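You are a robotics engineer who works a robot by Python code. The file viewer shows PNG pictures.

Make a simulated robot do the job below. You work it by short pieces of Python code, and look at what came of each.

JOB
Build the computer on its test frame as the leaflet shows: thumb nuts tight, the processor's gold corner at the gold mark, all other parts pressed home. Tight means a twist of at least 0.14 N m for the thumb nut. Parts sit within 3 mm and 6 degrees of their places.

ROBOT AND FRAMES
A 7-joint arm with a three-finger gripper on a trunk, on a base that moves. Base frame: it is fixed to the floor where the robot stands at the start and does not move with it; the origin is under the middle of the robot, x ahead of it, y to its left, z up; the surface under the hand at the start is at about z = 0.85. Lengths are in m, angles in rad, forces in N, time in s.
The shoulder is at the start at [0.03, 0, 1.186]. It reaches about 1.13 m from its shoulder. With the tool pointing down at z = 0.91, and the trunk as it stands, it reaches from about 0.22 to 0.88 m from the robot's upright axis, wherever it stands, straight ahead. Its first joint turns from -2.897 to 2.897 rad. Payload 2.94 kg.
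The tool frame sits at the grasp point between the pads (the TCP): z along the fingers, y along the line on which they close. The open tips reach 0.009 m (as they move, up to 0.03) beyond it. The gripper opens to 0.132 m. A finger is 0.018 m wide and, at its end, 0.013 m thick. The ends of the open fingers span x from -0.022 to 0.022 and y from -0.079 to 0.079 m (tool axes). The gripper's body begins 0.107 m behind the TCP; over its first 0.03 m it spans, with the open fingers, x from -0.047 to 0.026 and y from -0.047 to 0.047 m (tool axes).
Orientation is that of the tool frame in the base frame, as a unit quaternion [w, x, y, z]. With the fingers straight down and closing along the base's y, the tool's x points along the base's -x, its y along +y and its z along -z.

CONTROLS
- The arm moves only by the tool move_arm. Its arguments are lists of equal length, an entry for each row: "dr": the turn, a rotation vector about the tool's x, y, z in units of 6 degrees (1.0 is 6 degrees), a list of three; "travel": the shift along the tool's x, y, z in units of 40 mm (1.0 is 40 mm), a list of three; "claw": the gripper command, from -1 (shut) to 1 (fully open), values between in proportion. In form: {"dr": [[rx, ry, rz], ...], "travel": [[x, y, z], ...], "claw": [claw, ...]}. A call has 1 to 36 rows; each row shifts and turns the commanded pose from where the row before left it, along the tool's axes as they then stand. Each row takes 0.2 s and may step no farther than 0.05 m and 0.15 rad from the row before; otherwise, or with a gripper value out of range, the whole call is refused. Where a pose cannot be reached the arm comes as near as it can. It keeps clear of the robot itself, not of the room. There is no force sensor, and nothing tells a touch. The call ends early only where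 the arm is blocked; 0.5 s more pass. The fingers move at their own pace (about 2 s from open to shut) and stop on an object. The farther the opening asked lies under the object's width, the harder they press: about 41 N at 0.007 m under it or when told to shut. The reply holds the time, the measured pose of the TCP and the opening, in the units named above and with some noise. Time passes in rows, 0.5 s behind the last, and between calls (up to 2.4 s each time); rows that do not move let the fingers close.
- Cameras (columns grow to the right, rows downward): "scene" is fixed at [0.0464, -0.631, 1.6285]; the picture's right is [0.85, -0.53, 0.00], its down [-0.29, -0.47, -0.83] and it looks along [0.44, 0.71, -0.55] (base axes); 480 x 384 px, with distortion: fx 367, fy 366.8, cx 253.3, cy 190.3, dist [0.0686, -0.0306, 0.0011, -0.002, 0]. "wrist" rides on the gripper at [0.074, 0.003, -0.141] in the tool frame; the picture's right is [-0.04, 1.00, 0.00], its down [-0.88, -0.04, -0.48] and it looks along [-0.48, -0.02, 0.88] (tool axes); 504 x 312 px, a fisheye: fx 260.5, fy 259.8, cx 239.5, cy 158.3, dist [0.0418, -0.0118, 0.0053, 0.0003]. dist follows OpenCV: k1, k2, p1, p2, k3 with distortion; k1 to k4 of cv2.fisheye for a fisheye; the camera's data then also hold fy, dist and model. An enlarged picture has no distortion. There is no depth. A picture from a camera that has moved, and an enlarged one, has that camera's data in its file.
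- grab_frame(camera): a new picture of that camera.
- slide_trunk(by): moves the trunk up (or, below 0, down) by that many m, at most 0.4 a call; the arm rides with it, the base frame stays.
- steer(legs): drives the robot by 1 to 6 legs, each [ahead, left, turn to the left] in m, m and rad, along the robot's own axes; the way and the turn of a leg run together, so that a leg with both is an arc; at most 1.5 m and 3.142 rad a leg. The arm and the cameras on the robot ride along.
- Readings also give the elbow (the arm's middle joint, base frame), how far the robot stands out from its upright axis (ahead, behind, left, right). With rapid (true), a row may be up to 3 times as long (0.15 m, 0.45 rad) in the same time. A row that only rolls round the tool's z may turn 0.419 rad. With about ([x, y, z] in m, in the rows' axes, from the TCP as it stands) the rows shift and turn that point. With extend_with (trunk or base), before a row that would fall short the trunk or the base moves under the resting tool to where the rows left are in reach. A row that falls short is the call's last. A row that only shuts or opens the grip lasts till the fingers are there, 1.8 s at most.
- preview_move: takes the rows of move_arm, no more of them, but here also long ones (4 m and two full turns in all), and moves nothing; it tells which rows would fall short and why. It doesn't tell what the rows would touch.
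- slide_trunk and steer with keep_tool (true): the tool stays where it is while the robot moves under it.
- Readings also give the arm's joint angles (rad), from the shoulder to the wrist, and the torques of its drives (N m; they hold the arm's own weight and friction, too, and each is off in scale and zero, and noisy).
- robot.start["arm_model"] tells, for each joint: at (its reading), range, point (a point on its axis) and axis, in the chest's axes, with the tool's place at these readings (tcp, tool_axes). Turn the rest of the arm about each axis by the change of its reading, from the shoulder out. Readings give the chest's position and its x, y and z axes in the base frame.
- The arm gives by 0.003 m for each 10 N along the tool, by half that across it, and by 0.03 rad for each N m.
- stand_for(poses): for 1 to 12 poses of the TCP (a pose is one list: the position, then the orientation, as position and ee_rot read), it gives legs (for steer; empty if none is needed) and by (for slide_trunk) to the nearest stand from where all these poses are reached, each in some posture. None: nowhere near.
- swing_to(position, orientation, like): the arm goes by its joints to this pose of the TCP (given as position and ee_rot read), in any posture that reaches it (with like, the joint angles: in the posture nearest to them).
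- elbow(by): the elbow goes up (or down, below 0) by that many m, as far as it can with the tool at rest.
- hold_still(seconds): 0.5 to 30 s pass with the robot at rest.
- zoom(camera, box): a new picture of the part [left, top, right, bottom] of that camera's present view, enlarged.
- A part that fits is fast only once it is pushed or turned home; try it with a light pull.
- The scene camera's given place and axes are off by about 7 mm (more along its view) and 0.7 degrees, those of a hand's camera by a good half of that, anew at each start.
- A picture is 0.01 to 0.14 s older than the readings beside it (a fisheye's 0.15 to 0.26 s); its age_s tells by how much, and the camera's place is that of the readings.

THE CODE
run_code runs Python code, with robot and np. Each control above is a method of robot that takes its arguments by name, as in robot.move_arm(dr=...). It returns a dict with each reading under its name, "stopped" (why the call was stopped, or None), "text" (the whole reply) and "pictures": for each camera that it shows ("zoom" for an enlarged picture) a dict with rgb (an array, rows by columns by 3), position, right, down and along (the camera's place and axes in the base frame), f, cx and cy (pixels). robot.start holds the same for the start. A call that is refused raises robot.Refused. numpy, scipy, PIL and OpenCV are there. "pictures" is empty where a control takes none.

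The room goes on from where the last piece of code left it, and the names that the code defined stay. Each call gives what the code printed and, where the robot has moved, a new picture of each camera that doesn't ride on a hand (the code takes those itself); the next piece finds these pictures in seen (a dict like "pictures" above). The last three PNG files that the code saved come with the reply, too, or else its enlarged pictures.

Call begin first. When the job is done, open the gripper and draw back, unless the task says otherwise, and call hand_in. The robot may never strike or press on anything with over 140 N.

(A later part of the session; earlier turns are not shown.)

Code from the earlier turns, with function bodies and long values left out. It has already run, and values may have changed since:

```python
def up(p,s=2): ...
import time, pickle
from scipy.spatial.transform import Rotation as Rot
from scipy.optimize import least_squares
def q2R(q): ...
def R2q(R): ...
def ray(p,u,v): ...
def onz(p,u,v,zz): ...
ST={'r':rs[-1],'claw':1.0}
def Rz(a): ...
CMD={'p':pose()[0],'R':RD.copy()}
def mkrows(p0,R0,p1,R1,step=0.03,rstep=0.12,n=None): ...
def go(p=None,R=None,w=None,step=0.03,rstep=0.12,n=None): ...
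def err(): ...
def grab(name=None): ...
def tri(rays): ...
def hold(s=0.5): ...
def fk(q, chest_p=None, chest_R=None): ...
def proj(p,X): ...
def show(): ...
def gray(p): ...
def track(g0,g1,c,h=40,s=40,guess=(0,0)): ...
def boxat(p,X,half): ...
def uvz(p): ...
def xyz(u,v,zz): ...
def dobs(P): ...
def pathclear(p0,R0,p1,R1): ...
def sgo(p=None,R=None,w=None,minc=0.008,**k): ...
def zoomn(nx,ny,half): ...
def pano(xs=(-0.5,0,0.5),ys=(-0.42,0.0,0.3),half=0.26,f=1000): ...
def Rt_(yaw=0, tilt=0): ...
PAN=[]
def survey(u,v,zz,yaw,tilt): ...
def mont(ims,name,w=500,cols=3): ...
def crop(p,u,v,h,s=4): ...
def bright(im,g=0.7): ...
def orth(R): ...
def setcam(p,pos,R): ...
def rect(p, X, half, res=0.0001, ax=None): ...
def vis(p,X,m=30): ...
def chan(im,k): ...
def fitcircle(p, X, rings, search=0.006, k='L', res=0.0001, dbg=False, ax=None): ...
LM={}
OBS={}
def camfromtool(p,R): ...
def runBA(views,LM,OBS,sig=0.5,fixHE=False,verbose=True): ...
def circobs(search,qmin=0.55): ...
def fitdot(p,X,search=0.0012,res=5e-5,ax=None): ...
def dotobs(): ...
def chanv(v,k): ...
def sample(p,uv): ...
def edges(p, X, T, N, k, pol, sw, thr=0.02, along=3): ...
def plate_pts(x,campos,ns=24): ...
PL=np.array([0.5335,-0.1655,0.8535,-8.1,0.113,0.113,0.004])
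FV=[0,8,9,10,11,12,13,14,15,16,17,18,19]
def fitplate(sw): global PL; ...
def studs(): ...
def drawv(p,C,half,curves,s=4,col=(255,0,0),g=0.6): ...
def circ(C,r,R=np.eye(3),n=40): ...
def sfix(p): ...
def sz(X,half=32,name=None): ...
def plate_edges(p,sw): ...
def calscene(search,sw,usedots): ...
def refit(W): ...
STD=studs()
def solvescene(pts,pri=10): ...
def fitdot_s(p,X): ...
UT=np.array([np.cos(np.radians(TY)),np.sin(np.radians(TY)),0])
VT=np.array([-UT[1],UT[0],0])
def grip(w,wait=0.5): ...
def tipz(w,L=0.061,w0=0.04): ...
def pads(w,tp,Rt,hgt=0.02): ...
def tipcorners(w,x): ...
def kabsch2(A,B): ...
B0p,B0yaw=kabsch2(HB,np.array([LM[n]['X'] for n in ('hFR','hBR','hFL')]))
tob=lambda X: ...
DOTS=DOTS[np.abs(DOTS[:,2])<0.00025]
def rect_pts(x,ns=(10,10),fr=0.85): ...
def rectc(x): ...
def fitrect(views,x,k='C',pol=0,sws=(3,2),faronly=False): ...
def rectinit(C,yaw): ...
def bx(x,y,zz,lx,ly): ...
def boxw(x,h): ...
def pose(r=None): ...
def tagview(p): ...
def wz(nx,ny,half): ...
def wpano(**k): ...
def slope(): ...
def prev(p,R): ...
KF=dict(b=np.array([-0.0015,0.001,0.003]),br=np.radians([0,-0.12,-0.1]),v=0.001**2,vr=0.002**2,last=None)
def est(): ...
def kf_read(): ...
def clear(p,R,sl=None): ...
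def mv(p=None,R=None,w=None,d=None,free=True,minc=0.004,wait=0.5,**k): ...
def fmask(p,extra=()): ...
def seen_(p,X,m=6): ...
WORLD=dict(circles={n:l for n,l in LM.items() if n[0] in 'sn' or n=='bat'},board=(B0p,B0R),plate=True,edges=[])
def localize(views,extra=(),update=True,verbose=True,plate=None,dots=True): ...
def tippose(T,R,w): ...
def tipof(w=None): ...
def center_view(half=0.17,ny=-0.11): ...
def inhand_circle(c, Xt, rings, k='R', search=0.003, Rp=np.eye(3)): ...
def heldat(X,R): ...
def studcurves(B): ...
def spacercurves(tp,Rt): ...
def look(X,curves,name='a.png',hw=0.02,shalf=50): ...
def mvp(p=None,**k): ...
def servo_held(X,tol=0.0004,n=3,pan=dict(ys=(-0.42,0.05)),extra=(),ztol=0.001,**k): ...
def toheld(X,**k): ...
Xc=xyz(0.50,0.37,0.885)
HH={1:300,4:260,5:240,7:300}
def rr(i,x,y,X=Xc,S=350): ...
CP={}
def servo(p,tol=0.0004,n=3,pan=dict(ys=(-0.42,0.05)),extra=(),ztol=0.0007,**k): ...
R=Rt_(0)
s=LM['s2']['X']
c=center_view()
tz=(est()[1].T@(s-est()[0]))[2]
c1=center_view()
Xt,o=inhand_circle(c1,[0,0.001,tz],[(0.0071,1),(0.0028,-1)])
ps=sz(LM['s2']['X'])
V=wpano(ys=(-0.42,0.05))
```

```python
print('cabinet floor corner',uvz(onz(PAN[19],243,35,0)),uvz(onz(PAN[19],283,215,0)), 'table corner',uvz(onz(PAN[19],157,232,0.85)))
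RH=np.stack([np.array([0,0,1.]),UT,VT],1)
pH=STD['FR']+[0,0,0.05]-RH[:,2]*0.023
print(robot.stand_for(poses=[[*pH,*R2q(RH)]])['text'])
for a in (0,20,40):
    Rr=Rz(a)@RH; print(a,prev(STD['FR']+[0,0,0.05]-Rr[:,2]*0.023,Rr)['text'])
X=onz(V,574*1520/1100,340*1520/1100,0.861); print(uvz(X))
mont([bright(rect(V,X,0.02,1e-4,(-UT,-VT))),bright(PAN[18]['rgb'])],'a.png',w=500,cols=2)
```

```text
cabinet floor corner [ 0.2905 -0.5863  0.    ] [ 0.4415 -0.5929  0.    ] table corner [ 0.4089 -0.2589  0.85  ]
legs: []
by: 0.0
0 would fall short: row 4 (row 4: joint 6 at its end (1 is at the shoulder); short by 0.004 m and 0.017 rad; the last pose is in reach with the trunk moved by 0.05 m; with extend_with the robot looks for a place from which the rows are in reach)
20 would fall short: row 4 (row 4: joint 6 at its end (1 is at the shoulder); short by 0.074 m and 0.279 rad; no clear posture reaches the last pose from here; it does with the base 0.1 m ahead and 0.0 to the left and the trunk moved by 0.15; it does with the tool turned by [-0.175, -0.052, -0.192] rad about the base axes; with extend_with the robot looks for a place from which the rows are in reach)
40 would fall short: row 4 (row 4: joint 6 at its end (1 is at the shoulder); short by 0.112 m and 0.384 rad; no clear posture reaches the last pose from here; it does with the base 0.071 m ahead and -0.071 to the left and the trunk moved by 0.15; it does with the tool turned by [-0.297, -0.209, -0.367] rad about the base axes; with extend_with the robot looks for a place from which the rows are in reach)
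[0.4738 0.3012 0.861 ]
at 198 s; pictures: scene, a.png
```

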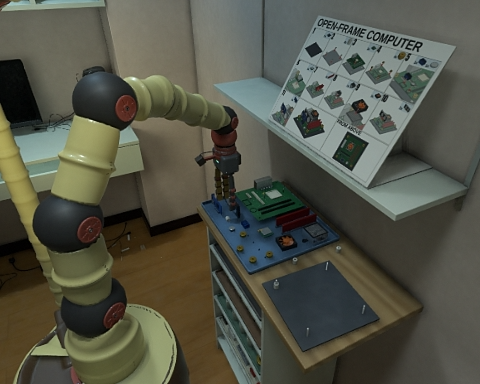

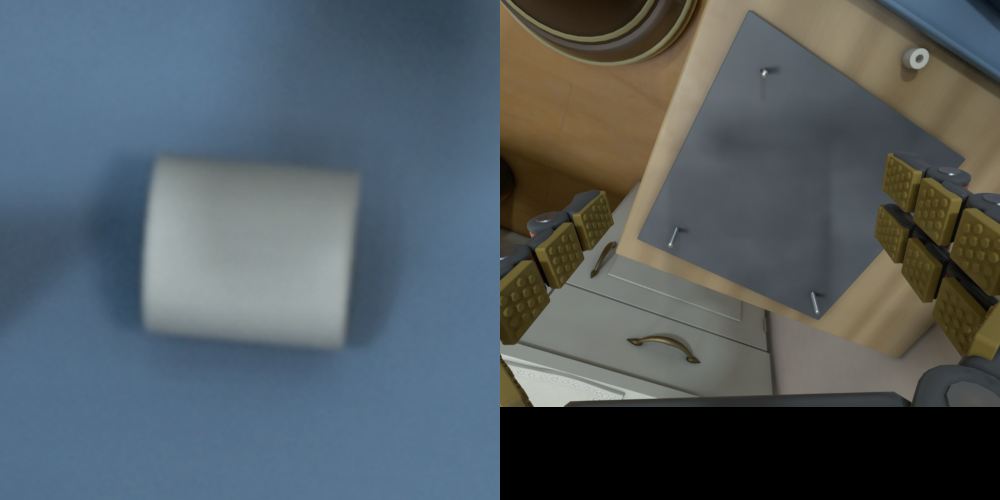

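```python
def cylcurves(C,a,r=0.0071,L=0.016):
    a=np.array(a)/np.linalg.norm(a); b=np.cross(a,[0.3,0.1,1]); b/=np.linalg.norm(b); Rr=np.stack([b,np.cross(a,b),a],1)
    return [circ(C+a*L/2,r,Rr),circ(C-a*L/2,r,Rr)]
def cyl_pts(C,a,cam,r,L):
    a=a/np.linalg.norm(a); v=cam-C; vp=v-a*(v@a); D=np.linalg.norm(vp); e1=vp/D; e2=np.cross(a,e1); X=[];T=[];N=[]
    for s in(-1,1):
        n=e1*(r/D)+s*e2*np.sqrt(1-(r/D)**2)
        for t in np.linspace(-0.4,0.4,8): X.append(C+n*r+a*t*L);T.append(a);N.append(n)
        facing=(cam-(C+s*a*L/2))@(s*a)>0
        for th in np.radians(np.linspace(-70,70,9))+(np.pi if facing else 0):
            n=e1*np.cos(th)+e2*np.sin(th); X.append(C+s*a*L/2+n*r);T.append(np.cross(a,n));N.append(s*a+(n if facing else -n)*0.01)
    return np.array(X),np.array(T),np.array(N)
def fitcyl(views,C,a,r=0.0071,L=0.016,k='R',pol=1,fix_z=False,sws=(0.002,0.0008,0.0005)):
    C=np.array(C,float);a=np.array(a,float); b=np.cross(a,[0.3,0.1,1]); b/=np.linalg.norm(b); c=np.cross(a,b); x=np.zeros(5)
    un=lambda x:(C+x[:3]*1e-3,(a+b*x[3]*0.02+c*x[4]*0.02)/np.linalg.norm(a+b*x[3]*0.02+c*x[4]*0.02))
    for sw in sws:
        D=[]
        for p in views:
            X,T,N=cyl_pts(*un(x),p['position'],r,L); ok,uv,n=edges(p,X,T,N,k,pol,max(2,int(sw*p['f']/np.linalg.norm(C-p['position']))),along=2); ok&=seen_(p,X); D.append((p,ok,uv,n))
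        def fun(x): return np.concatenate([np.sum((proj(p,cyl_pts(*un(x),p['position'],r,L)[0])-uv)*n,1)[ok] for p,ok,uv,n in D]+[x*np.array([0.2,0.2,30 if fix_z else 0.2,0.2,0.2])])
        so=least_squares(fun,x,loss='cauchy',f_scale=0.7); x=so.x
    return (*un(x),np.median(np.abs(so.fun)))
C2=xyz(0.4738,0.3012,0.8599); A2=Rz(-4.3)@VT
RP=Rot.from_rotvec(-VT*np.radians(7)).as_matrix()@Rt_(-90); print(uvz(RP[:,2]))
mv(tippose(C2+[0,0,0.075],RP,0.02),RP,w=0.021)
V2=wpano(ys=(-0.42,0.05)); localize(V2)
ps=sz(C2)
C2,A2,m=fitcyl([V,V2],C2,A2); print(uvz(C2),uvz(A2),m)
mont([drawv(V2,C2,60,cylcurves(C2,A2),4),drawv(V,C2,60,cylcurves(C2,A2),4),bright(V2['rgb'])],'a.png',w=480)
```

```text
[ 0.1219 -0.     -0.9925]
loc d [-1.71  0.12 -0.14 -1.31 -1.05 -0.34] sd [0.08 0.13 0.16] pts 28 edges 0 med 0.3
[0.4743 0.3011 0.8594] [0.0958 0.9954 0.0042] 0.18363133169131046
at 201 s; pictures: scene, a.png
```

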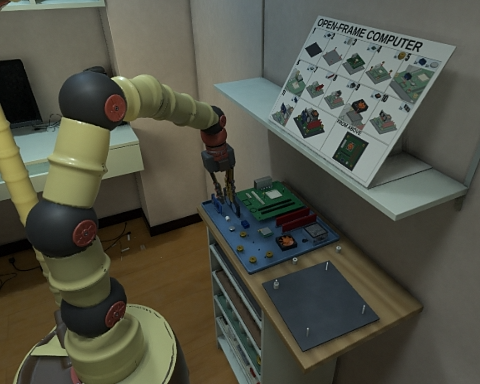

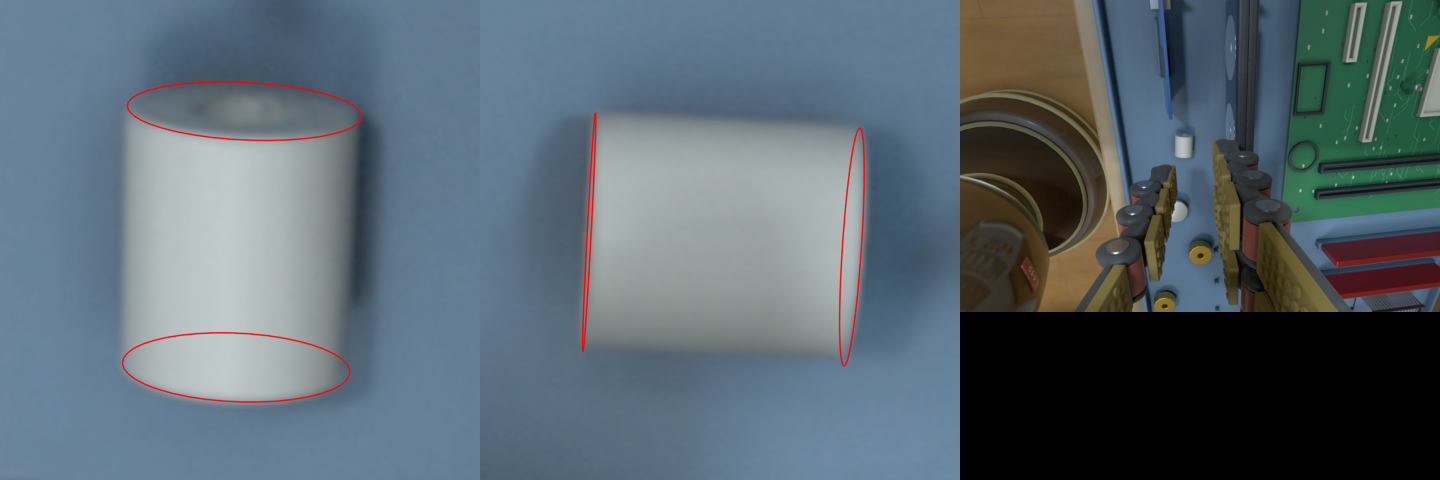

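```python
RP=est()[1]
TG=C2+RP[:,2]*0.0038-RP[:,1]*0.0014
mvp(tippose(TG-RP[:,2]*0.04,RP,0.014),step=0.015); V=servo(tippose(TG-RP[:,2]*0.04,RP,0.014),n=1)
mvp(tippose(TG-RP[:,2]*0.013,RP,0.014),step=0.01); V=servo(tippose(TG-RP[:,2]*0.013,RP,0.014),n=2)
c,ps=look(C2,cylcurves(C2,A2)+pads(0.021,*est()),hw=0.035,shalf=80)
```

```text
loc d [-1.11  1.06 -0.76 -0.19  0.2   0.78] sd [0.07 0.09 0.12] pts 16 edges 0 med 0.19
   err [ 0.4  -0.45  1.28]
loc d [-0.33  0.07  0.15 -0.38 -0.14  0.26] sd [0.07 0.08 0.13] pts 11 edges 0 med 0.27
   err [-0.26  0.29 -0.49]
at 204 s; pictures: scene, a.png
```

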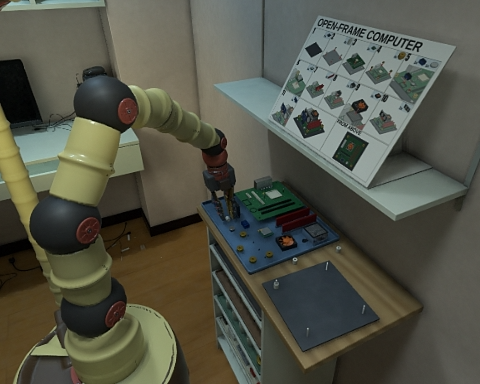

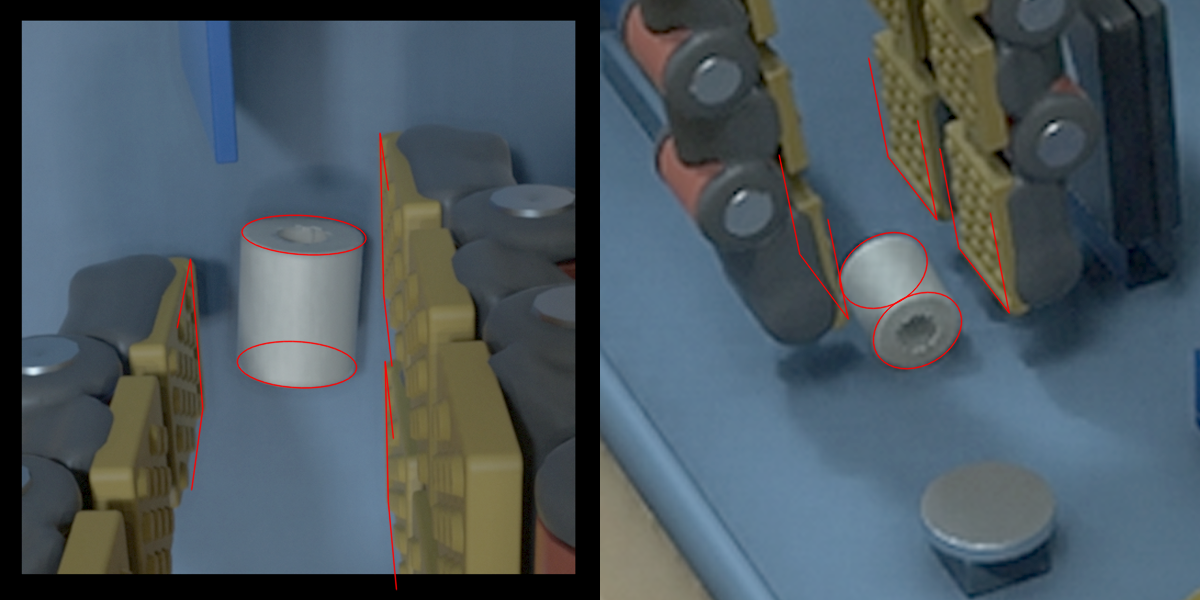

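```python
mvp(tippose(TG,RP,0.014),step=0.004); V=servo(tippose(TG,RP,0.014),n=2,tol=0.0007,ztol=0.0004)
c0=center_view()
print(grip(0.0155,0.5)); c1=center_view(); print(grip(0.008,1.0)); c2=center_view(); ps=sz(C2)
mont([bright(c0['rgb']),bright(c1['rgb']),bright(c2['rgb']),drawv(ps,C2,60,[],4)],'a.png',w=400,cols=4)
```

```text
loc d [ 0.03  0.53  1.23 -0.3  -0.37  0.11] sd [0.06 0.07 0.12] pts 10 edges 0 med 0.3
   err [-0.4  -0.44 -1.64]
loc d [ 0.38  0.39  1.24  0.35 -0.13 -0.46] sd [0.06 0.07 0.12] pts 10 edges 0 med 0.32
   err [-0.44 -0.46 -1.49]
0.0153
0.0128
at 210 s; pictures: scene, a.png
```

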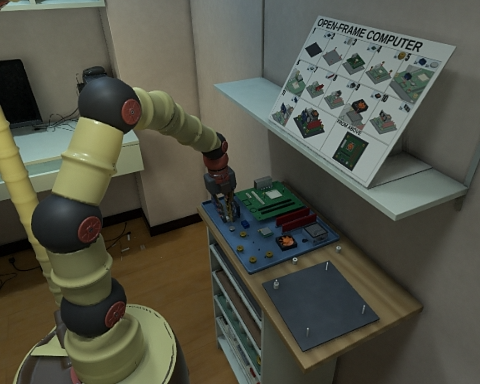

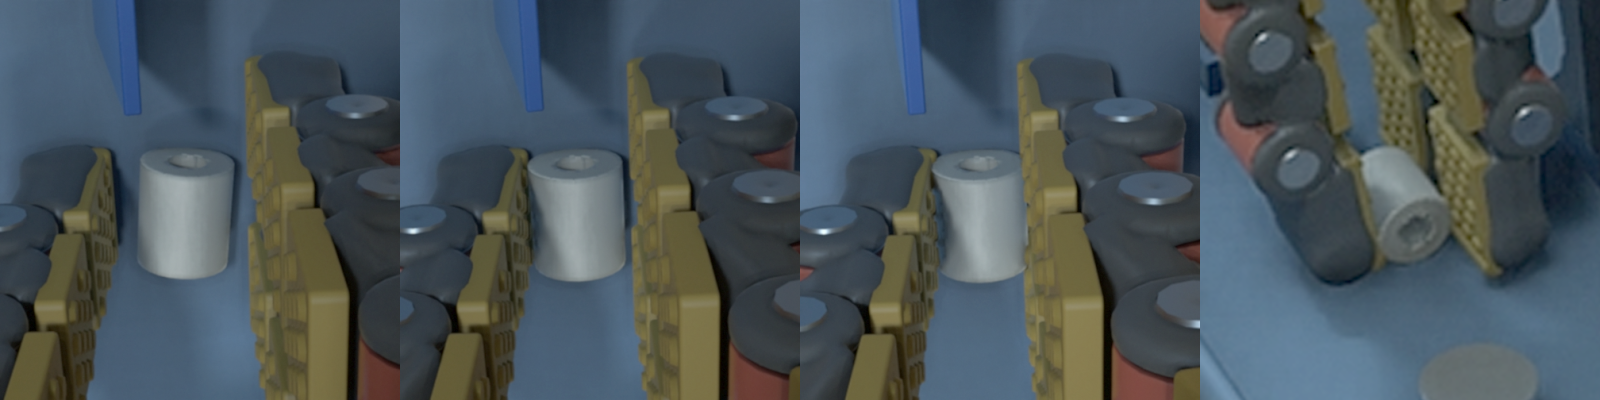

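```python
mvp(d=-RP[:,2]*0.008,step=0.002); KF['v']+=0.003**2; c0=center_view(); print(ST['r']['opening'])
mvp(d=-RP[:,2]*0.012,step=0.004); hold(2); c1=center_view(); print(ST['r']['opening'])
V=wpano(ys=(-0.42,0.05)); localize(V); ps=sz(est()[0]+RP[:,2]*0.025)
tp,Rt=est(); c1['tool']=(tp,Rt); setcam(c1,*camfromtool(tp,Rt))
Cg=tp+Rt@np.array([0,0,tipz(0.0128)-0.003])
Ch,Ah,m=fitcyl([c1,ps],Cg,Rt[:,0],k='B',sws=(0.0012,0.0006,0.0005)); print(Rt.T@(Ch-tp)*1000,Rt.T@Ah,m,tipz(0.0128))
mont([drawv(c1,Ch,120,cylcurves(Ch,Ah),2),drawv(ps,Ch,48,cylcurves(Ch,Ah)+pads(0.0128,tp,Rt),5),bright(c0['rgb'])],'a.png',w=480)
```

```text
0.0128
0.0128
loc d [-1.69  0.48 -0.62 -0.6   0.54  0.14] sd [0.07 0.08 0.14] pts 11 edges 0 med 0.37
[-0.2091 -0.12   24.6181] [ 0.9988 -0.0296  0.0396] 0.5528067366640271 0.02846461132471985
at 215 s; pictures: scene, a.png
```

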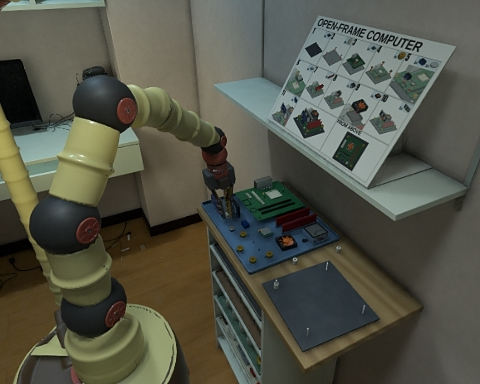

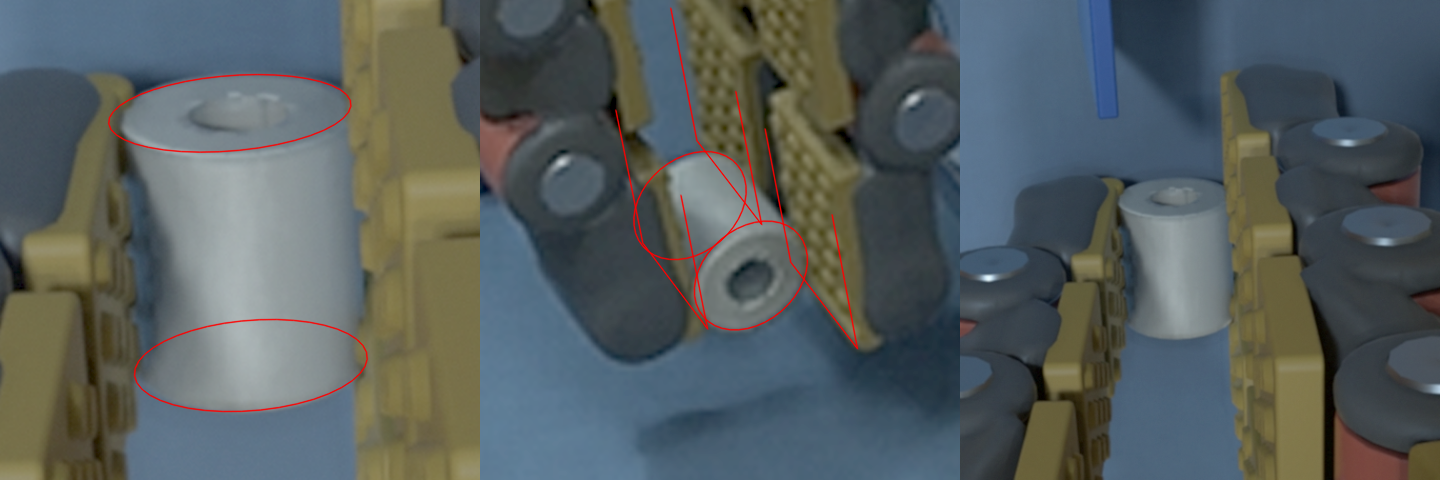

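```python
mvp(d=-RP[:,2]*0.07,step=0.015); print(uvz(tipof()))
mv(xyz(0.45,-0.17,1.01),Rt_(-120),step=0.03); show(); print(ST['r']['opening'])
for a in (-20,-30,-40):
    Rr=Rz(a)@RH; pp=STD['FR']+[0,0,0.12]-Rr[:,2]*0.0246-KF['b']
    dr,tr=mkrows(CMD['p'],CMD['R'],pp,Rr,n=14); dr2,tr2=mkrows(pp,Rr,pp-[0,0,0.1],Rr,n=4)
    print(a,robot.preview_move(dr=dr+dr2,travel=tr+tr2,claw=[ST['claw']]*18)['text'],uvz(pp-Rr[:,2]*0.268))
grab('a.png');
```

```text
[0.4639 0.2993 0.9438]
t 221.3 p [0.4342, -0.2049, 1.0071] q [0.0, 0.884, 0.468, 0.001] open 0.0128 err [-0.  -3.   0.7] [ 0.16  0.02 -0.03] base [-0.001, 0.0004, -0.003] [0.0024, -0.0003, 0.9923]
0.0128
-20 every row is in reach [ 0.356  -0.4726  0.9753]
-30 every row is in reach [ 0.3098 -0.4511  0.9753]
-40 every row is in reach [ 0.268  -0.4218  0.9753]
at 221 s; pictures: scene, a.png
```

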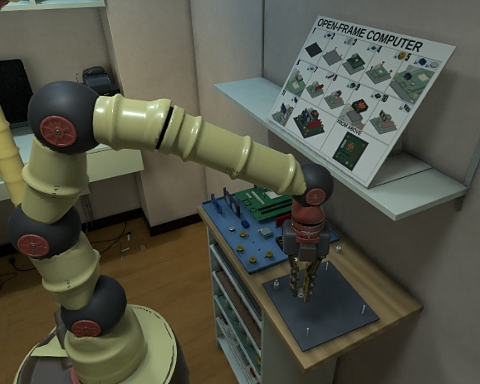

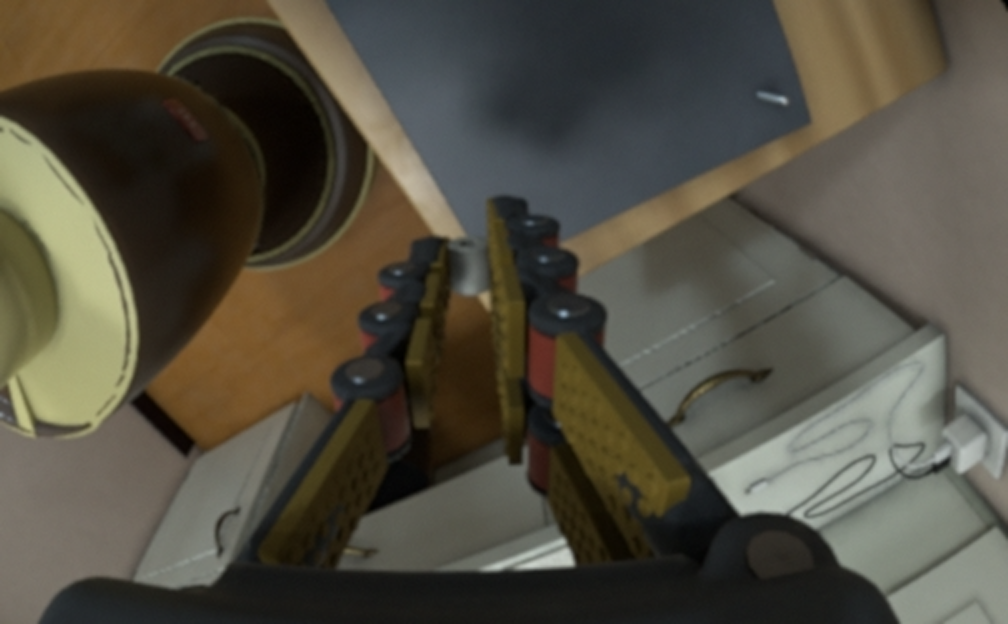

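```python
def gv(name=None):
    p=grab(name); tp,Rt=est(); setcam(p,*camfromtool(tp,Rt)); return p
Wa=gv()
o,d=ray(Wa,935/2,328/2); print(uvz(o+d*(0.78-o@UT)/(d@UT)))
mv(xyz(0.42,-0.2,1.04),Rt_(-110,25)); Wb=gv('a.png')
```

```text
[ 0.78   -0.547   0.7887]
at 223 s; pictures: scene, a.png
```

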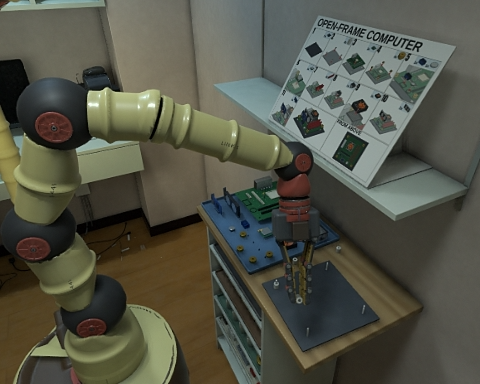

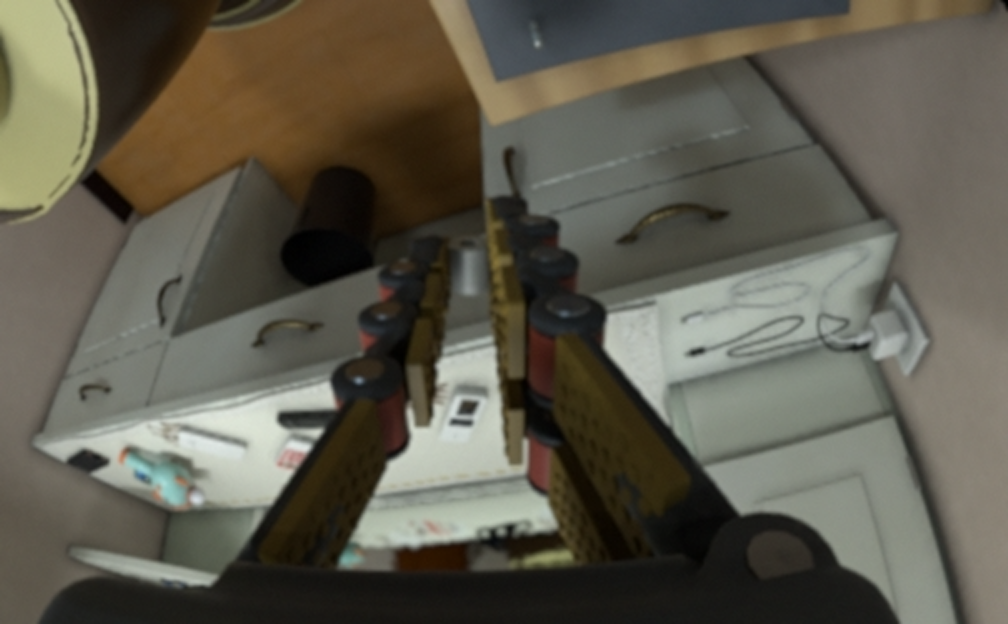

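```python
mv(xyz(0.45,-0.19,1.01),Rt_(-125))
RHH=Rz(-35)@RH; B=STD['FR']
HELD=dict(p=np.array([-0.0082,-0.0001,0.0246]),R=np.array([[0,0,-1.],[0,1,0],[1,0,0]]))
mv(heldat(B+[0,0,0.11],RHH),RHH,rstep=0.08); show(); print(ST['r']['elbow'])
mv(heldat(B+[0,0,0.06],RHH),RHH,step=0.015); hold(1); show()
V=wpano(); localize(V); mont([bright(V['rgb'])],'a.png',w=900,cols=1)
```

```text
t 230.4 p [0.4233, -0.2511, 0.9747] q [-0.306, 0.64, 0.302, 0.637] open 0.0128 err [-1.5 -2.8  1.7] [0.26 0.25 0.08] base [-0.001, 0.0004, -0.003] [0.0034, -0.0026, 0.9917]
[0.1454, -0.2341, 1.308]
t 233.3 p [0.425, -0.2501, 0.9241] q [-0.305, 0.638, 0.304, 0.638] open 0.0128 err [-0.6 -2.   1.7] [0.28 0.2  0.28] base [-0.001, 0.0004, -0.003] [0.0035, -0.0027, 0.9917]
loc d [-0.82  4.66 -2.3  -2.52 -1.81  0.06] sd [0.14 0.17 0.22] pts 0 edges 74 med 0.44
at 233 s; pictures: scene, a.png
```

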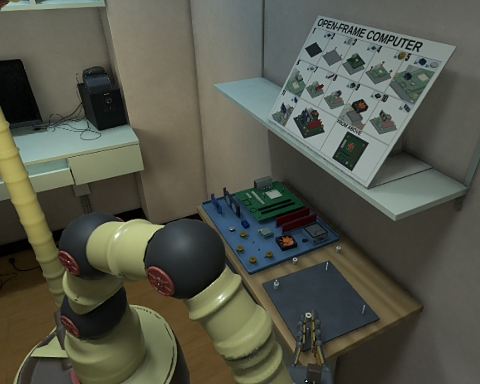

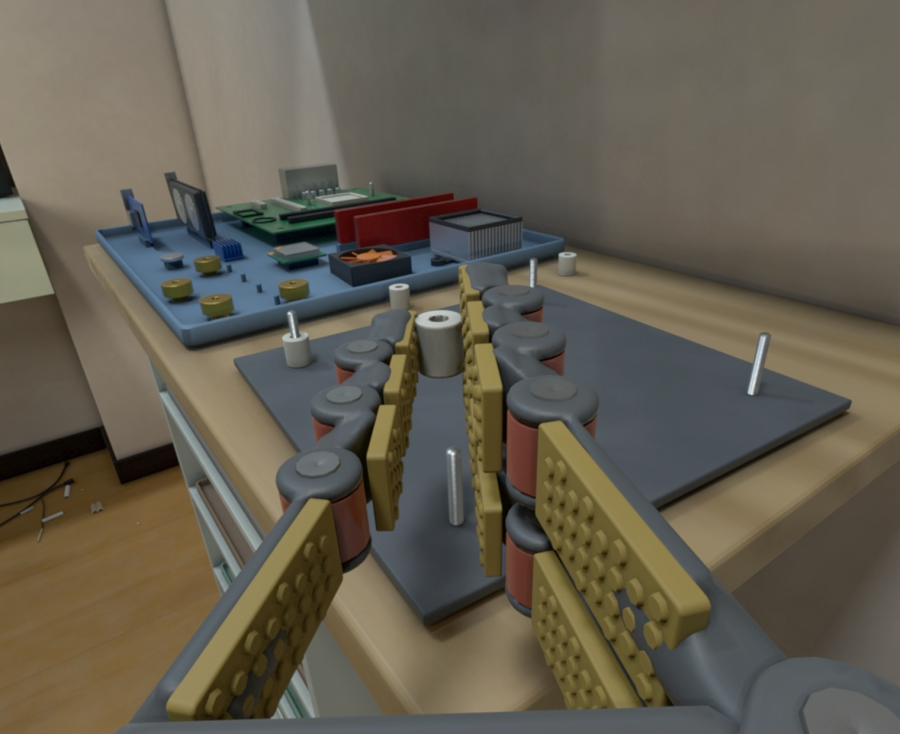

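```python
def platec(th): 
    x=np.array([PL[0],PL[1],PL[2],PL[3],PL[4],PL[5]]); return boxw(x,th)
ims=[drawv(V,STD[k]+[0,0,0.016],h,studcurves(STD[k])+platec(0.0036),250/h) for k,h in (('FR',100),('BR',80),('FL',70))]
ims.append(drawv(V,B+Rz(PL[3])@np.array([-0.03,-0.03,0]),80,platec(0.0036),250/80))
ps=sz(B+[0,0,0.04]); ims.append(drawv(ps,B+[0,0,0.04],100,studcurves(B)+spacercurves(*est()),2.5))
ims.append(drawv(V,B+[0,0,0.068],100,spacercurves(*est()),2.5))
mont(ims,'a.png',w=500)
```

```text
at 233 s; pictures: a.png
```

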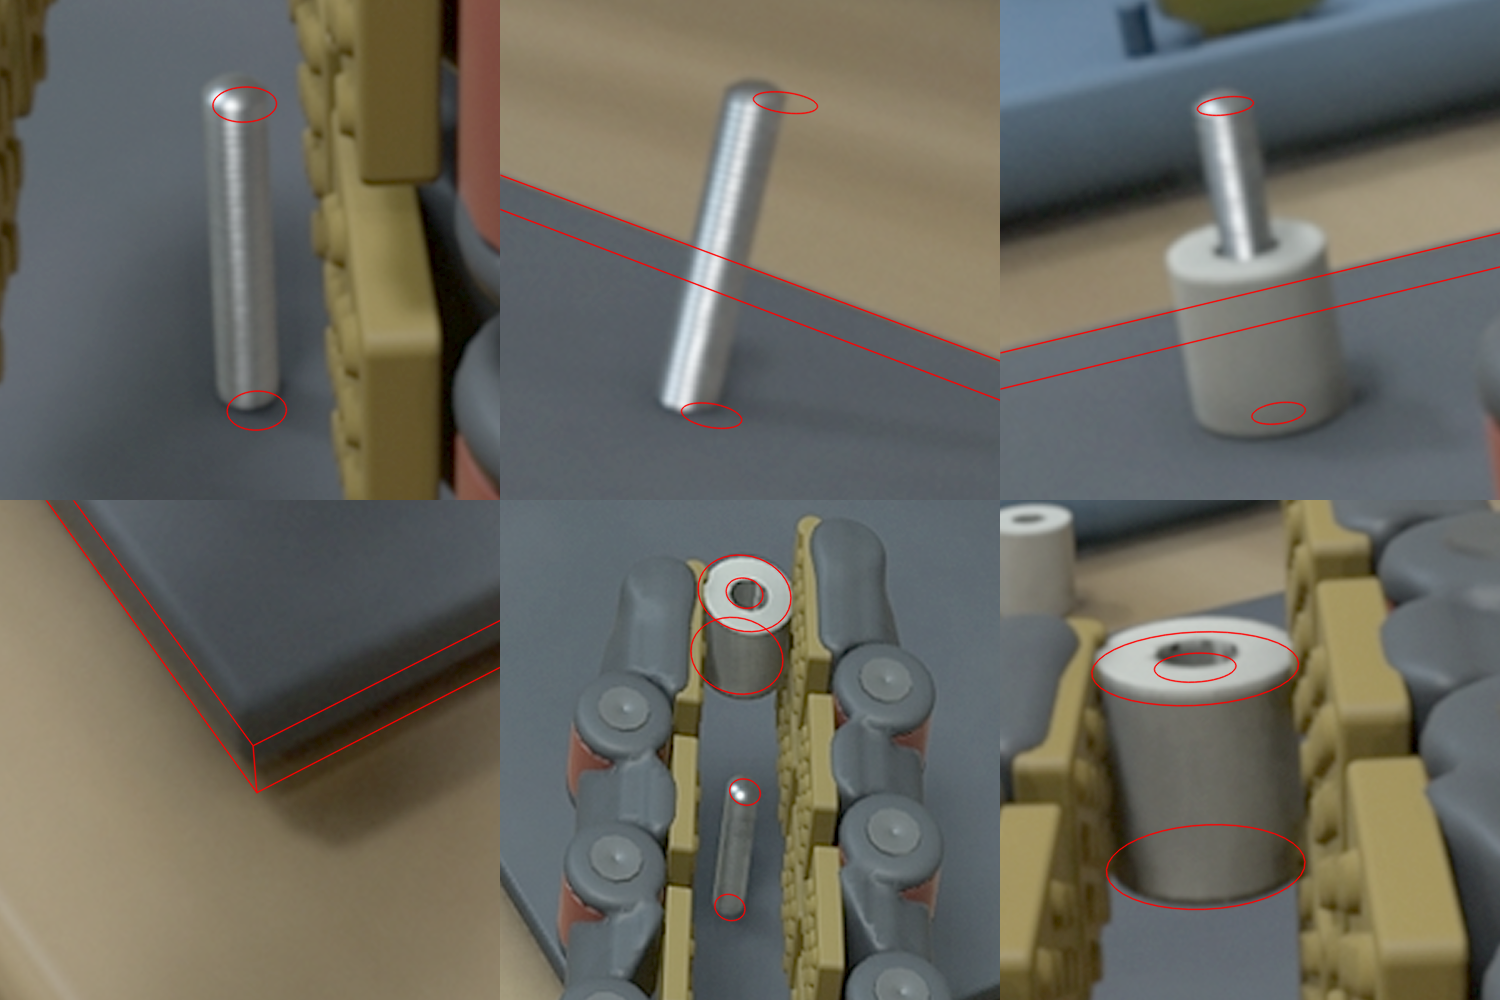

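```python
def plate_pts(x,campos,ns=24):
    cx_,cy_,zt,yaw,hw,rb,th=x[:7]; R=Rz(yaw); X=[];T=[];N=[]; up_=np.array([0,0,1.])
    for n in [(1,0,0),(-1,0,0),(0,1,0),(0,-1,0)]:
        n=R@np.array(n,float); t=np.array([-n[1],n[0],0]); c=np.array([cx_,cy_,zt-rb])+n*(hw-rb)
        if (campos-c)@n>0: c=c-[0,0,th-2*rb]
        a,b=(campos-c)@n,(campos-c)[2]; m=(b*n-a*up_)/np.hypot(a,b); c=c+m*rb
        s=np.linspace(-0.96,0.96,ns)[:,None]; X.append(c+t*s*hw);T.append(np.tile(t,(ns,1)));N.append(np.tile(n,(ns,1)))
    return np.vstack(X),np.vstack(T),np.vstack(N)
def stud_pts(x,campos,low=None):
    R=Rz(x[3]); X=[];T=[];N=[]; H,r=x[7],x[8]; up_=np.array([0,0,1.])
    for k,(a,b) in dict(FL=(-1,1),FR=(-1,-1),BL=(1,1),BR=(1,-1)).items():
        Bc=np.array(x[:3])+R@np.array([a*0.082,b*0.082,0]); v=campos-Bc; v[2]=0; v/=np.linalg.norm(v); e=np.cross(up_,v)
        lo=(low or {}).get(k,0.002)
        for s in(-1,1):
            for h in np.linspace(lo,H-0.001,7): X.append(Bc+s*e*r+up_*h);T.append(up_);N.append(s*e)
        c=Bc+up_*H; d=campos-c; d/=np.linalg.norm(d); w=np.cross(d,e); w*=np.sign(w[2])
        for th in np.radians([-60,-30,0,30,60]):
            n=w*np.cos(th)+e*np.sin(th); X.append(c+n*r);T.append(np.cross(d,n));N.append(n)
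    return np.array(X),np.array(T),np.array(N)
def stud_edges(p,X,T,N,sw):
    # chroma edge; polarity from the background beside the stud
    bg=sample(p,proj(p,X+N*0.0018)[:,None,:])[:,0]; wood=chanv(bg,'RBn')>0.15
    a=edges(p,X,T,N,'RBn',1,sw,thr=0.012,along=2); b=edges(p,X,T,N,'RBn',-1,sw,thr=0.03,along=2)
    return np.where(wood,b[0],a[0]),np.where(wood[:,None],b[1],a[1]),a[2]
PL=np.array([0.5329,-0.1633,0.857,-7.895,0.112,0.001,0.004,0.0292,0.00245])
V['read']=(V['read'][0],V['read'][1]); 
VV=[PAN[i] for i in FV]+[V]
# manual start for the level view
def cpx(k,h,x,y): u0,v0=proj(V,STD[k]+[0,0,0.016])[0]; s=250/h; return np.array([u0-h+x/s,v0-h+y/s])
man=[('FR',0.8862,cpx('FR',100,234.5,104)),('FR',0.857,cpx('FR',100,248,390)),('BR',0.8862,cpx('BR',80,255,108)),('BR',0.857,cpx('BR',80,190,401)),('FL',0.8862,cpx('FL',70,222.5,117))]
def setv(v,d):
    tp=v['read'][0]+d[:3]*1e-3; tR=Rot.from_rotvec(d[3:]*1e-3).as_matrix()@v['read'][1]; v['tool']=(tp,tR); setcam(v,*camfromtool(tp,tR)); v['d']=d*1e-3
def f(d): setv(V,d); return np.r_[np.concatenate([proj(V,[*STD[k][:2],h])[0]-uv for k,h,uv in man])/0.7,d[:3]/2,d[3:]/3]
so=least_squares(f,np.zeros(6)); print(so.x.round(2),f(so.x).round(1))
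def fitplate2(sw):
    global PL
    D=[]
    for p in VV:
        ok_=(lambda X:seen_(p,X,10)) if 'mask' in p else (lambda X:np.array([vis(p,x,12) for x in X]))
        X,T,N=plate_pts(PL,p['position']); ok,uv,n=edges(p,X,T,N,'RB',-1,sw); ok&=ok_(X)
        low={'FL':0.02} if p is V else None
        X,T,N=stud_pts(PL,p['position'],low); ok2,uv2,n2=stud_edges(p,X,T,N,sw); ok2&=ok_(X); D.append((ok,uv,n,ok2,uv2,n2,low))
    LO=[[(n,OBS[n,i]) for n in LM if (n,i) in OBS] for i in FV]+[[]]
    sc=np.array([1e-3,1e-3,1e-3,0.1]+[1e-3]*5)
    def fun(x):
        r=[];pl=x[:9]*sc
        for k,(p,(ok,uv,n,ok2,uv2,n2,low)) in enumerate(zip(VV,D)):
            d=x[9+6*k:15+6*k]; setv(p,d)
            e=np.r_[np.sum((proj(p,plate_pts(pl,p['position'])[0])-uv)*n,1)[ok]/0.6,np.sum((proj(p,stud_pts(pl,p['position'],low)[0])-uv2)*n2,1)[ok2]/0.9]
            r.append(np.sign(e)*np.sqrt(np.log1p(e*e))); r.append(d/np.array([.7]*3+[2]*3)/(2 if p is V else 1))
            if LO[k]: r.append(((proj(p,np.array([LM[n]['X'] for n,_ in LO[k]]))-np.array([o for _,o in LO[k]]))/np.array([LM[n].get('sig',1)*0.4 for n,_ in LO[k]])[:,None]).ravel())
        return np.concatenate(r)
    so=least_squares(fun,np.r_[PL/sc,np.concatenate([p['d'] for p in VV])*1e3],method='lm',max_nfev=1200); fun(so.x)
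    PL=so.x[:9]*sc; print((PL*np.array([1e3,1e3,1e3,1]+[1e3]*5)).round(2),np.sqrt(np.mean(so.fun**2)).round(3),(V['d']*1e3).round(2))
t=time.time(); fitplate2(4); fitplate2(3); print(time.time()-t)
STD=studs(); B=STD['FR']
def studcurves(B): return [circ(B,PL[8]),circ(B+[0,0,PL[7]],PL[8])]
mont([drawv(V,STD[k]+[0,0,0.016],h,studcurves(STD[k]),200/h) for k,h in (('FR',100),('BR',80),('FL',70))],'a.png',w=400)
```

```text
[-0.93 -0.64  0.48 -0.72 -0.43 -0.38] [-0.  -2.7  0.1  4.1  0.2 -3.3 -1.8  2.5  1.7 -0.7 -0.5 -0.3  0.2 -0.2 -0.1 -0.1]
[ 532.86 -163.3   856.58   -7.91  111.78    0.39    4.19   28.51    2.63] 0.538 [-0.8  -0.24 -0.28 -3.02  0.03 -2.12]
[ 532.86 -163.29  856.55   -7.91  111.77    0.32    4.19   28.48    2.65] 0.519 [-0.81 -0.24 -0.33 -3.07 -0.09 -2.31]
79.7466402053833
at 233 s; pictures: a.png
```

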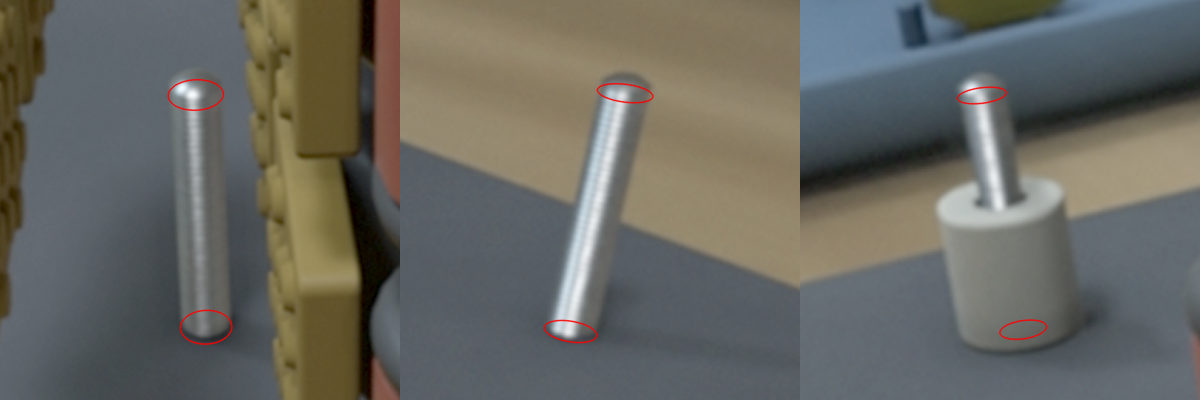

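```python
WORLD['low']={'FL':0.019}; WORLD['studs']=True
def localize(views,extra=(),update=True,verbose=True,plate=None,dots=True,s0=0.0025):
    if isinstance(views,dict): views=[views]
    p0,R0=est(); sp=max(np.sqrt(KF['v']),0.0006); sr=max(np.sqrt(KF['vr']),0.0012); x=np.zeros(6)
    plate=WORLD['plate'] if plate is None else plate
    def setall(x):
        tp=p0+x[:3]*1e-3; tR=Rot.from_rotvec(x[3:]*1e-3).as_matrix()@R0
        for v in views: v['tool']=(tp,tR); setcam(v,*camfromtool(tp,tR))
    setall(x)
    for v in views: v['mask']=fmask(v,extra); v['f32']=v['rgb'].astype(np.float32)
    for it,(s,sw) in enumerate([(s0,s0*4400),(0.001,4),(0.001,3)]):
        pts=[];eds=[];ns=0
        for v in views:
            k=v['f']/1000
            for nm,l in WORLD['circles'].items():
                dv=v['position']-l['X']
                if dv[2]/np.linalg.norm(dv)>0.5 and seen_(v,circ(l['X'],l['rings'][0][0],n=12)).mean()>0.8:
                    o=fitcircle(v,l['X'],l['rings'],s,l['k'])
                    if o and o['q']>0.5: pts.append((v,l['X'],o['uv'],0.5*l.get('sig',1)*k))
            if WORLD['board'] is not None and dots:
                Xd=WORLD['board'][0]+DOTS@WORLD['board'][1].T; dv=v['position']-Xd
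                for X in Xd[seen_(v,Xd,14)&(dv[:,2]/np.linalg.norm(dv,axis=1)>0.45)]:
                    o=fitdot(v,X,s0 if it==0 else 0.0008)
                    if o: pts.append((v,X,o['uv'],0.35*k))
            if plate:
                X,T,N=plate_pts(PL,v['position'],40); m=seen_(v,X,sw+5)
                if m.any():
                    X,T,N=X[m],T[m],N[m]; ok,uv,n=edges(v,X,T,N,'RB',-1,int(sw*k+0.5),thr=0.05)
                    if ok.any(): eds.append((v,X[ok],uv[ok],n[ok],0.9*k))
                if it>0 and WORLD['studs']:
                    X,T,N=stud_pts(PL,v['position'],WORLD['low']); m=seen_(v,X,sw+8)
                    if m.any():
                        X,T,N=X[m],T[m],N[m]; ok,uv,n=stud_edges(v,X,T,N,int(sw*k+0.5)); ns+=ok.sum()
                        if ok.any(): eds.append((v,X[ok],uv[ok],n[ok],1.1*k))
            for fn in WORLD['edges']:
                X,T,N,ch,pol=fn(v['position']); m=seen_(v,X,sw+5)
                if m.any():
                    X,T,N=X[m],T[m],N[m]; ok,uv,n=edges(v,X,T,N,ch,pol,int(sw*k+0.5),thr=0.05)
                    if ok.any(): eds.append((v,X[ok],uv[ok],n[ok],0.9*k))
        def fun(x):
            setall(x); r=[((proj(v,X)[0]-uv)/sg) for v,X,uv,sg in pts]+[np.sum((proj(v,X)-uv)*n,1)/sg for v,X,uv,n,sg in eds]
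            r=np.concatenate(r) if r else np.zeros(0); c=3 if it==0 else 1.5
            return np.r_[np.sign(r)*c*np.sqrt(np.log1p((r/c)**2)),x[:3]*1e-3/sp,x[3:]*1e-3/sr]
        so=least_squares(fun,x); x=so.x; setall(x)
    for v in views: del v['f32']
    sd=np.sqrt(np.diag(np.linalg.inv(so.jac.T@so.jac))); tp,tR=views[0]['tool']
    if verbose: print('loc d',x.round(2),'sd',sd[:3].round(2),'pts',len(pts),'edges',sum(len(e[1]) for e in eds),'stud',ns,'med',np.median(np.abs(so.fun)).round(2),'vs read',((tp-pose()[0])*1000).round(1))
    if update: setest(tp,tR,max(sd[:3].max(),0.15)*1e-3,max(sd[3:].max(),0.4)*1e-3)
    return tp,tR
def setest(tp,tR,s=0.0003,sr=0.0008):
    KF['b']=tp-CMD['p']; KF['br']=Rot.from_matrix(tR@CMD['R'].T).as_rotvec(); KF['v']=s**2; KF['vr']=sr**2
def cur(c): tp,Rt=est(); c['tool']=(tp,Rt); setcam(c,*camfromtool(tp,Rt)); return c
setest(*V['tool']); localize(V)
tp,Rt=est(); c=cur(center_view()); ps=sz(tp+Rt@HELD['p'])
Ch,Ah,m=fitcyl([c,ps],tp+Rt@np.array([0.0006,0,0.0246]),Rt[:,0],k='C',pol=0,sws=(0.0008,0.0005,0.0004)); print(Rt.T@(Ch-tp)*1000,Rt.T@Ah,Ah,m)
o1=fitcircle(ps,Ch+Ah*0.008,[(0.0071,1),(0.003,-1)],0.002,'B'); print((o1['X']-B)*1000,o1['r'],o1['q'],(Ch-B)*1000)
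mont([drawv(c,Ch,120,cylcurves(Ch,Ah),2),drawv(ps,Ch-[0,0,0.02],80,cylcurves(Ch,Ah)+studcurves(B),3)],'a.png',w=480,cols=2)
```

```text
loc d [ 0.61  2.61 -0.6  -1.97 -2.27 -0.17] sd [0.11 0.14 0.18] pts 0 edges 99 stud 26 med 0.48 vs read [-1.5  4.5 -1.9]
[ 1.149   0.119  22.5026] [ 0.9984  0.0009 -0.0561] [-0.0364 -0.0402  0.9985] 0.47192416765490913
[-1.4749  2.962  75.1187] [0.0071 0.0028] 0.875 [-1.8516  3.5501 67.1304]
at 233 s; pictures: a.png
```

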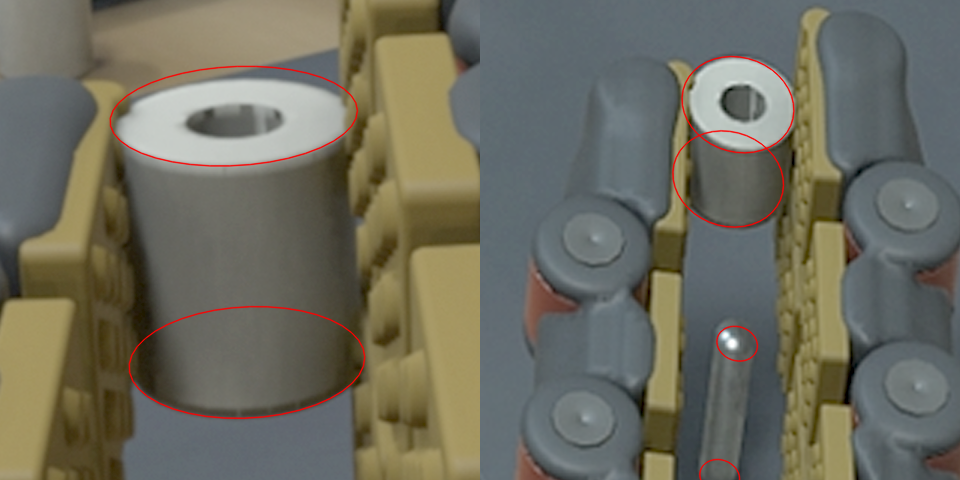

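```python
for p in PAN+[V]:
    r=p['rd']; Rr=q2R(r['ee_rot']); d=p['read'][0]-np.array(r['position']); d2=p['tool'][0]-np.array(r['position'])
    print(np.round(Rr[:,0],1),'camread-pos base',(d*1000).round(1),'tool',(Rr.T@d*1000).round(1),'| fit-pos base',(d2*1000).round(1),'fit-cmd',((p['tool'][0]-p['cmd'][0])*1000).round(1))
```

```text
[-1.   0.1  0. ] camread-pos base [0.  2.2 1.6] tool [ 0.2  2.2 -1.6] | fit-pos base [-0.3  2.1  1. ] fit-cmd [-1.2  0.8  3.1]
[-1.   0.1  0. ] camread-pos base [1.1 2.2 0.4] tool [-0.9  2.2 -0.4] | fit-pos base [0.3 2.5 0.9] fit-cmd [-2.2 -0.6  4.4]
[-0.9  0.1 -0.4] camread-pos base [-1.4  2.5  0. ] tool [ 1.4  2.4 -0.7] | fit-pos base [-1.3  1.4  0.3] fit-cmd [-3.3  0.2  5.8]
[-1.   0.1 -0.3] camread-pos base [-0.1  1.   0.4] tool [ 0.1  1.  -0.4] | fit-pos base [-0.4  1.4  0.8] fit-cmd [-3.4  0.3  4.8]
[-0.7 -0.7 -0. ] camread-pos base [-0.3  0.8  0.8] tool [-0.4  0.8 -0.8] | fit-pos base [ 0.6  1.8 -0.1] fit-cmd [-1.3  0.2  2. ]
[-0. -1.  0.] camread-pos base [-0.2  1.   0.5] tool [-1.   0.2 -0.5] | fit-pos base [-0.2  1.3  0.9] fit-cmd [-1.   0.6  3.1]
[-1.   0.1  0.1] camread-pos base [-0.1  1.3  0.6] tool [ 0.3  1.3 -0.5] | fit-pos base [-0.2  1.5  0.3] fit-cmd [-1.4  0.6  3.4]
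[-0.6  0.8 -0. ] camread-pos base [0.6 4.2 0.2] tool [ 3.1  2.8 -0.2] | fit-pos base [0.7 3.8 0.4] fit-cmd [-0.8  0.6  2.2]
[ 0.2  1.  -0. ] camread-pos base [0.4 1.  1.1] tool [ 1.1  0.2 -1.1] | fit-pos base [0.9 0.6 1.6] fit-cmd [-1.7  1.1  2.9]
[ 0.2  1.  -0. ] camread-pos base [-0.5  1.8  0.6] tool [ 1.7 -0.8 -0.6] | fit-pos base [0.1 2.3 0.6] fit-cmd [-1.1 -1.5  3. ]
[-0.8  0.4 -0.3] camread-pos base [-1.2  1.7  0.6] tool [ 1.5  1.1 -1.2] | fit-pos base [-0.6  1.8 -0.3] fit-cmd [-2.1  0.8  3.6]
[-1.   0.1 -0. ] camread-pos base [-0.3  2.6  0.6] tool [ 0.5  2.5 -0.6] | fit-pos base [-0.3  2.3  1. ] fit-cmd [-1.3  1.3  4.7]
[-1.   0.1 -0. ] camread-pos base [0.1 2.5 1.8] tool [ 0.1  2.5 -1.8] | fit-pos base [-0.8  2.   1. ] fit-cmd [-1.1  1.9  3.2]
[-1.   0.1 -0. ] camread-pos base [-1.   2.5 -0. ] tool [1.2 2.4 0. ] | fit-pos base [-1.4  2.1  0. ] fit-cmd [-1.6  1.   1.8]
[-0.9  0.1 -0.3] camread-pos base [-0.4  2.1 -0.4] tool [0.7 2.1 0.1] | fit-pos base [-1.1  2.7  0.3] fit-cmd [-0.2  0.1  0.7]
[-0.6 -0.8 -0. ] camread-pos base [-1.9  2.1  0.5] tool [-0.6  2.8 -0.5] | fit-pos base [-1.3  1.8  1.5] fit-cmd [-1.   0.1  2.6]
[-0. -1. -0.] camread-pos base [-0.4  1.8  1.8] tool [-1.8  0.5 -1.8] | fit-pos base [-0.5  1.7  0.8] fit-cmd [-1.   2.1  2.9]
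[-1.   0.1 -0. ] camread-pos base [-0.4  0.1 -0.4] tool [0.4 0.1 0.3] | fit-pos base [-0.9  1.1  0.1] fit-cmd [-1.8  0.8  2. ]
[-0.4  0.9  0. ] camread-pos base [0.8 1.6 1. ] tool [ 1.1  1.4 -1. ] | fit-pos base [0.  1.1 1.3] fit-cmd [-1.8  0.6  2.1]
[-1.   0.1 -0. ] camread-pos base [0.8 2.4 0.7] tool [-0.6  2.5 -0.7] | fit-pos base [-1.6  2.   0.5] fit-cmd [-2.5  0.8  2.6]
[ 0. -0.  1.] camread-pos base [-0.6  0.7 -0.6] tool [-0.6 -0.9  0.2] | fit-pos base [-0.8  3.1 -1.5] fit-cmd [-2.1  2.5 -0.2]
at 233 s; pictures: none, as the robot has not moved
```

```python
def pose(r=None):
    r=r or ST['r']; R=q2R(r['ee_rot']); return np.array(r['position'])+np.array([-0.0004,0.0019,-0.0006])+R@np.array([0,0,-0.0013]),R
def tipz(w,L=0.061,w0=0.04): return 0.0307-L+np.sqrt(L*L-((w-w0)/2)**2)
setv(V,np.array([-0.81,-0.24,-0.33,-3.07,-0.09,-2.31])); setest(*V['tool'],0.0005,0.001)
HELD['p']=np.array([-0.0074,0,0.0240])
toheld(B+[0,0,0.037],step=0.008); show()
tp,Rt=est(); cp,cR=camfromtool(tp,Rt); n=cR.T@(B+[0,0,0.03]-cp); c=cur(wz(n[0]/n[2],n[1]/n[2],0.17)); ps=sz(B+[0,0,0.03])
def spacercurves(tp,Rt):
    b=tp+Rt@HELD['p']; Rp=Rt@HELD['R']; return [circ(b,0.0071,Rp),circ(b-Rp[:,2]*0.016,0.0071,Rp),circ(b-Rp[:,2]*0.016,0.003,Rp)]
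cs=studcurves(B)+spacercurves(tp,Rt)
mont([drawv(c,B+[0,0,0.03],240,cs,1.5),drawv(ps,B+[0,0,0.03],72,cs,5)],'a.png',w=720,cols=2)
```

```text
t 234.7 p [0.4252, -0.2506, 0.9018] q [-0.304, 0.638, 0.304, 0.638] open 0.0128 err [-4.   2.   0.6] [0.21 0.16 0.21] base [-0.001, 0.0004, -0.003] [0.0035, -0.0028, 0.9917]
at 235 s; pictures: scene, a.png
```

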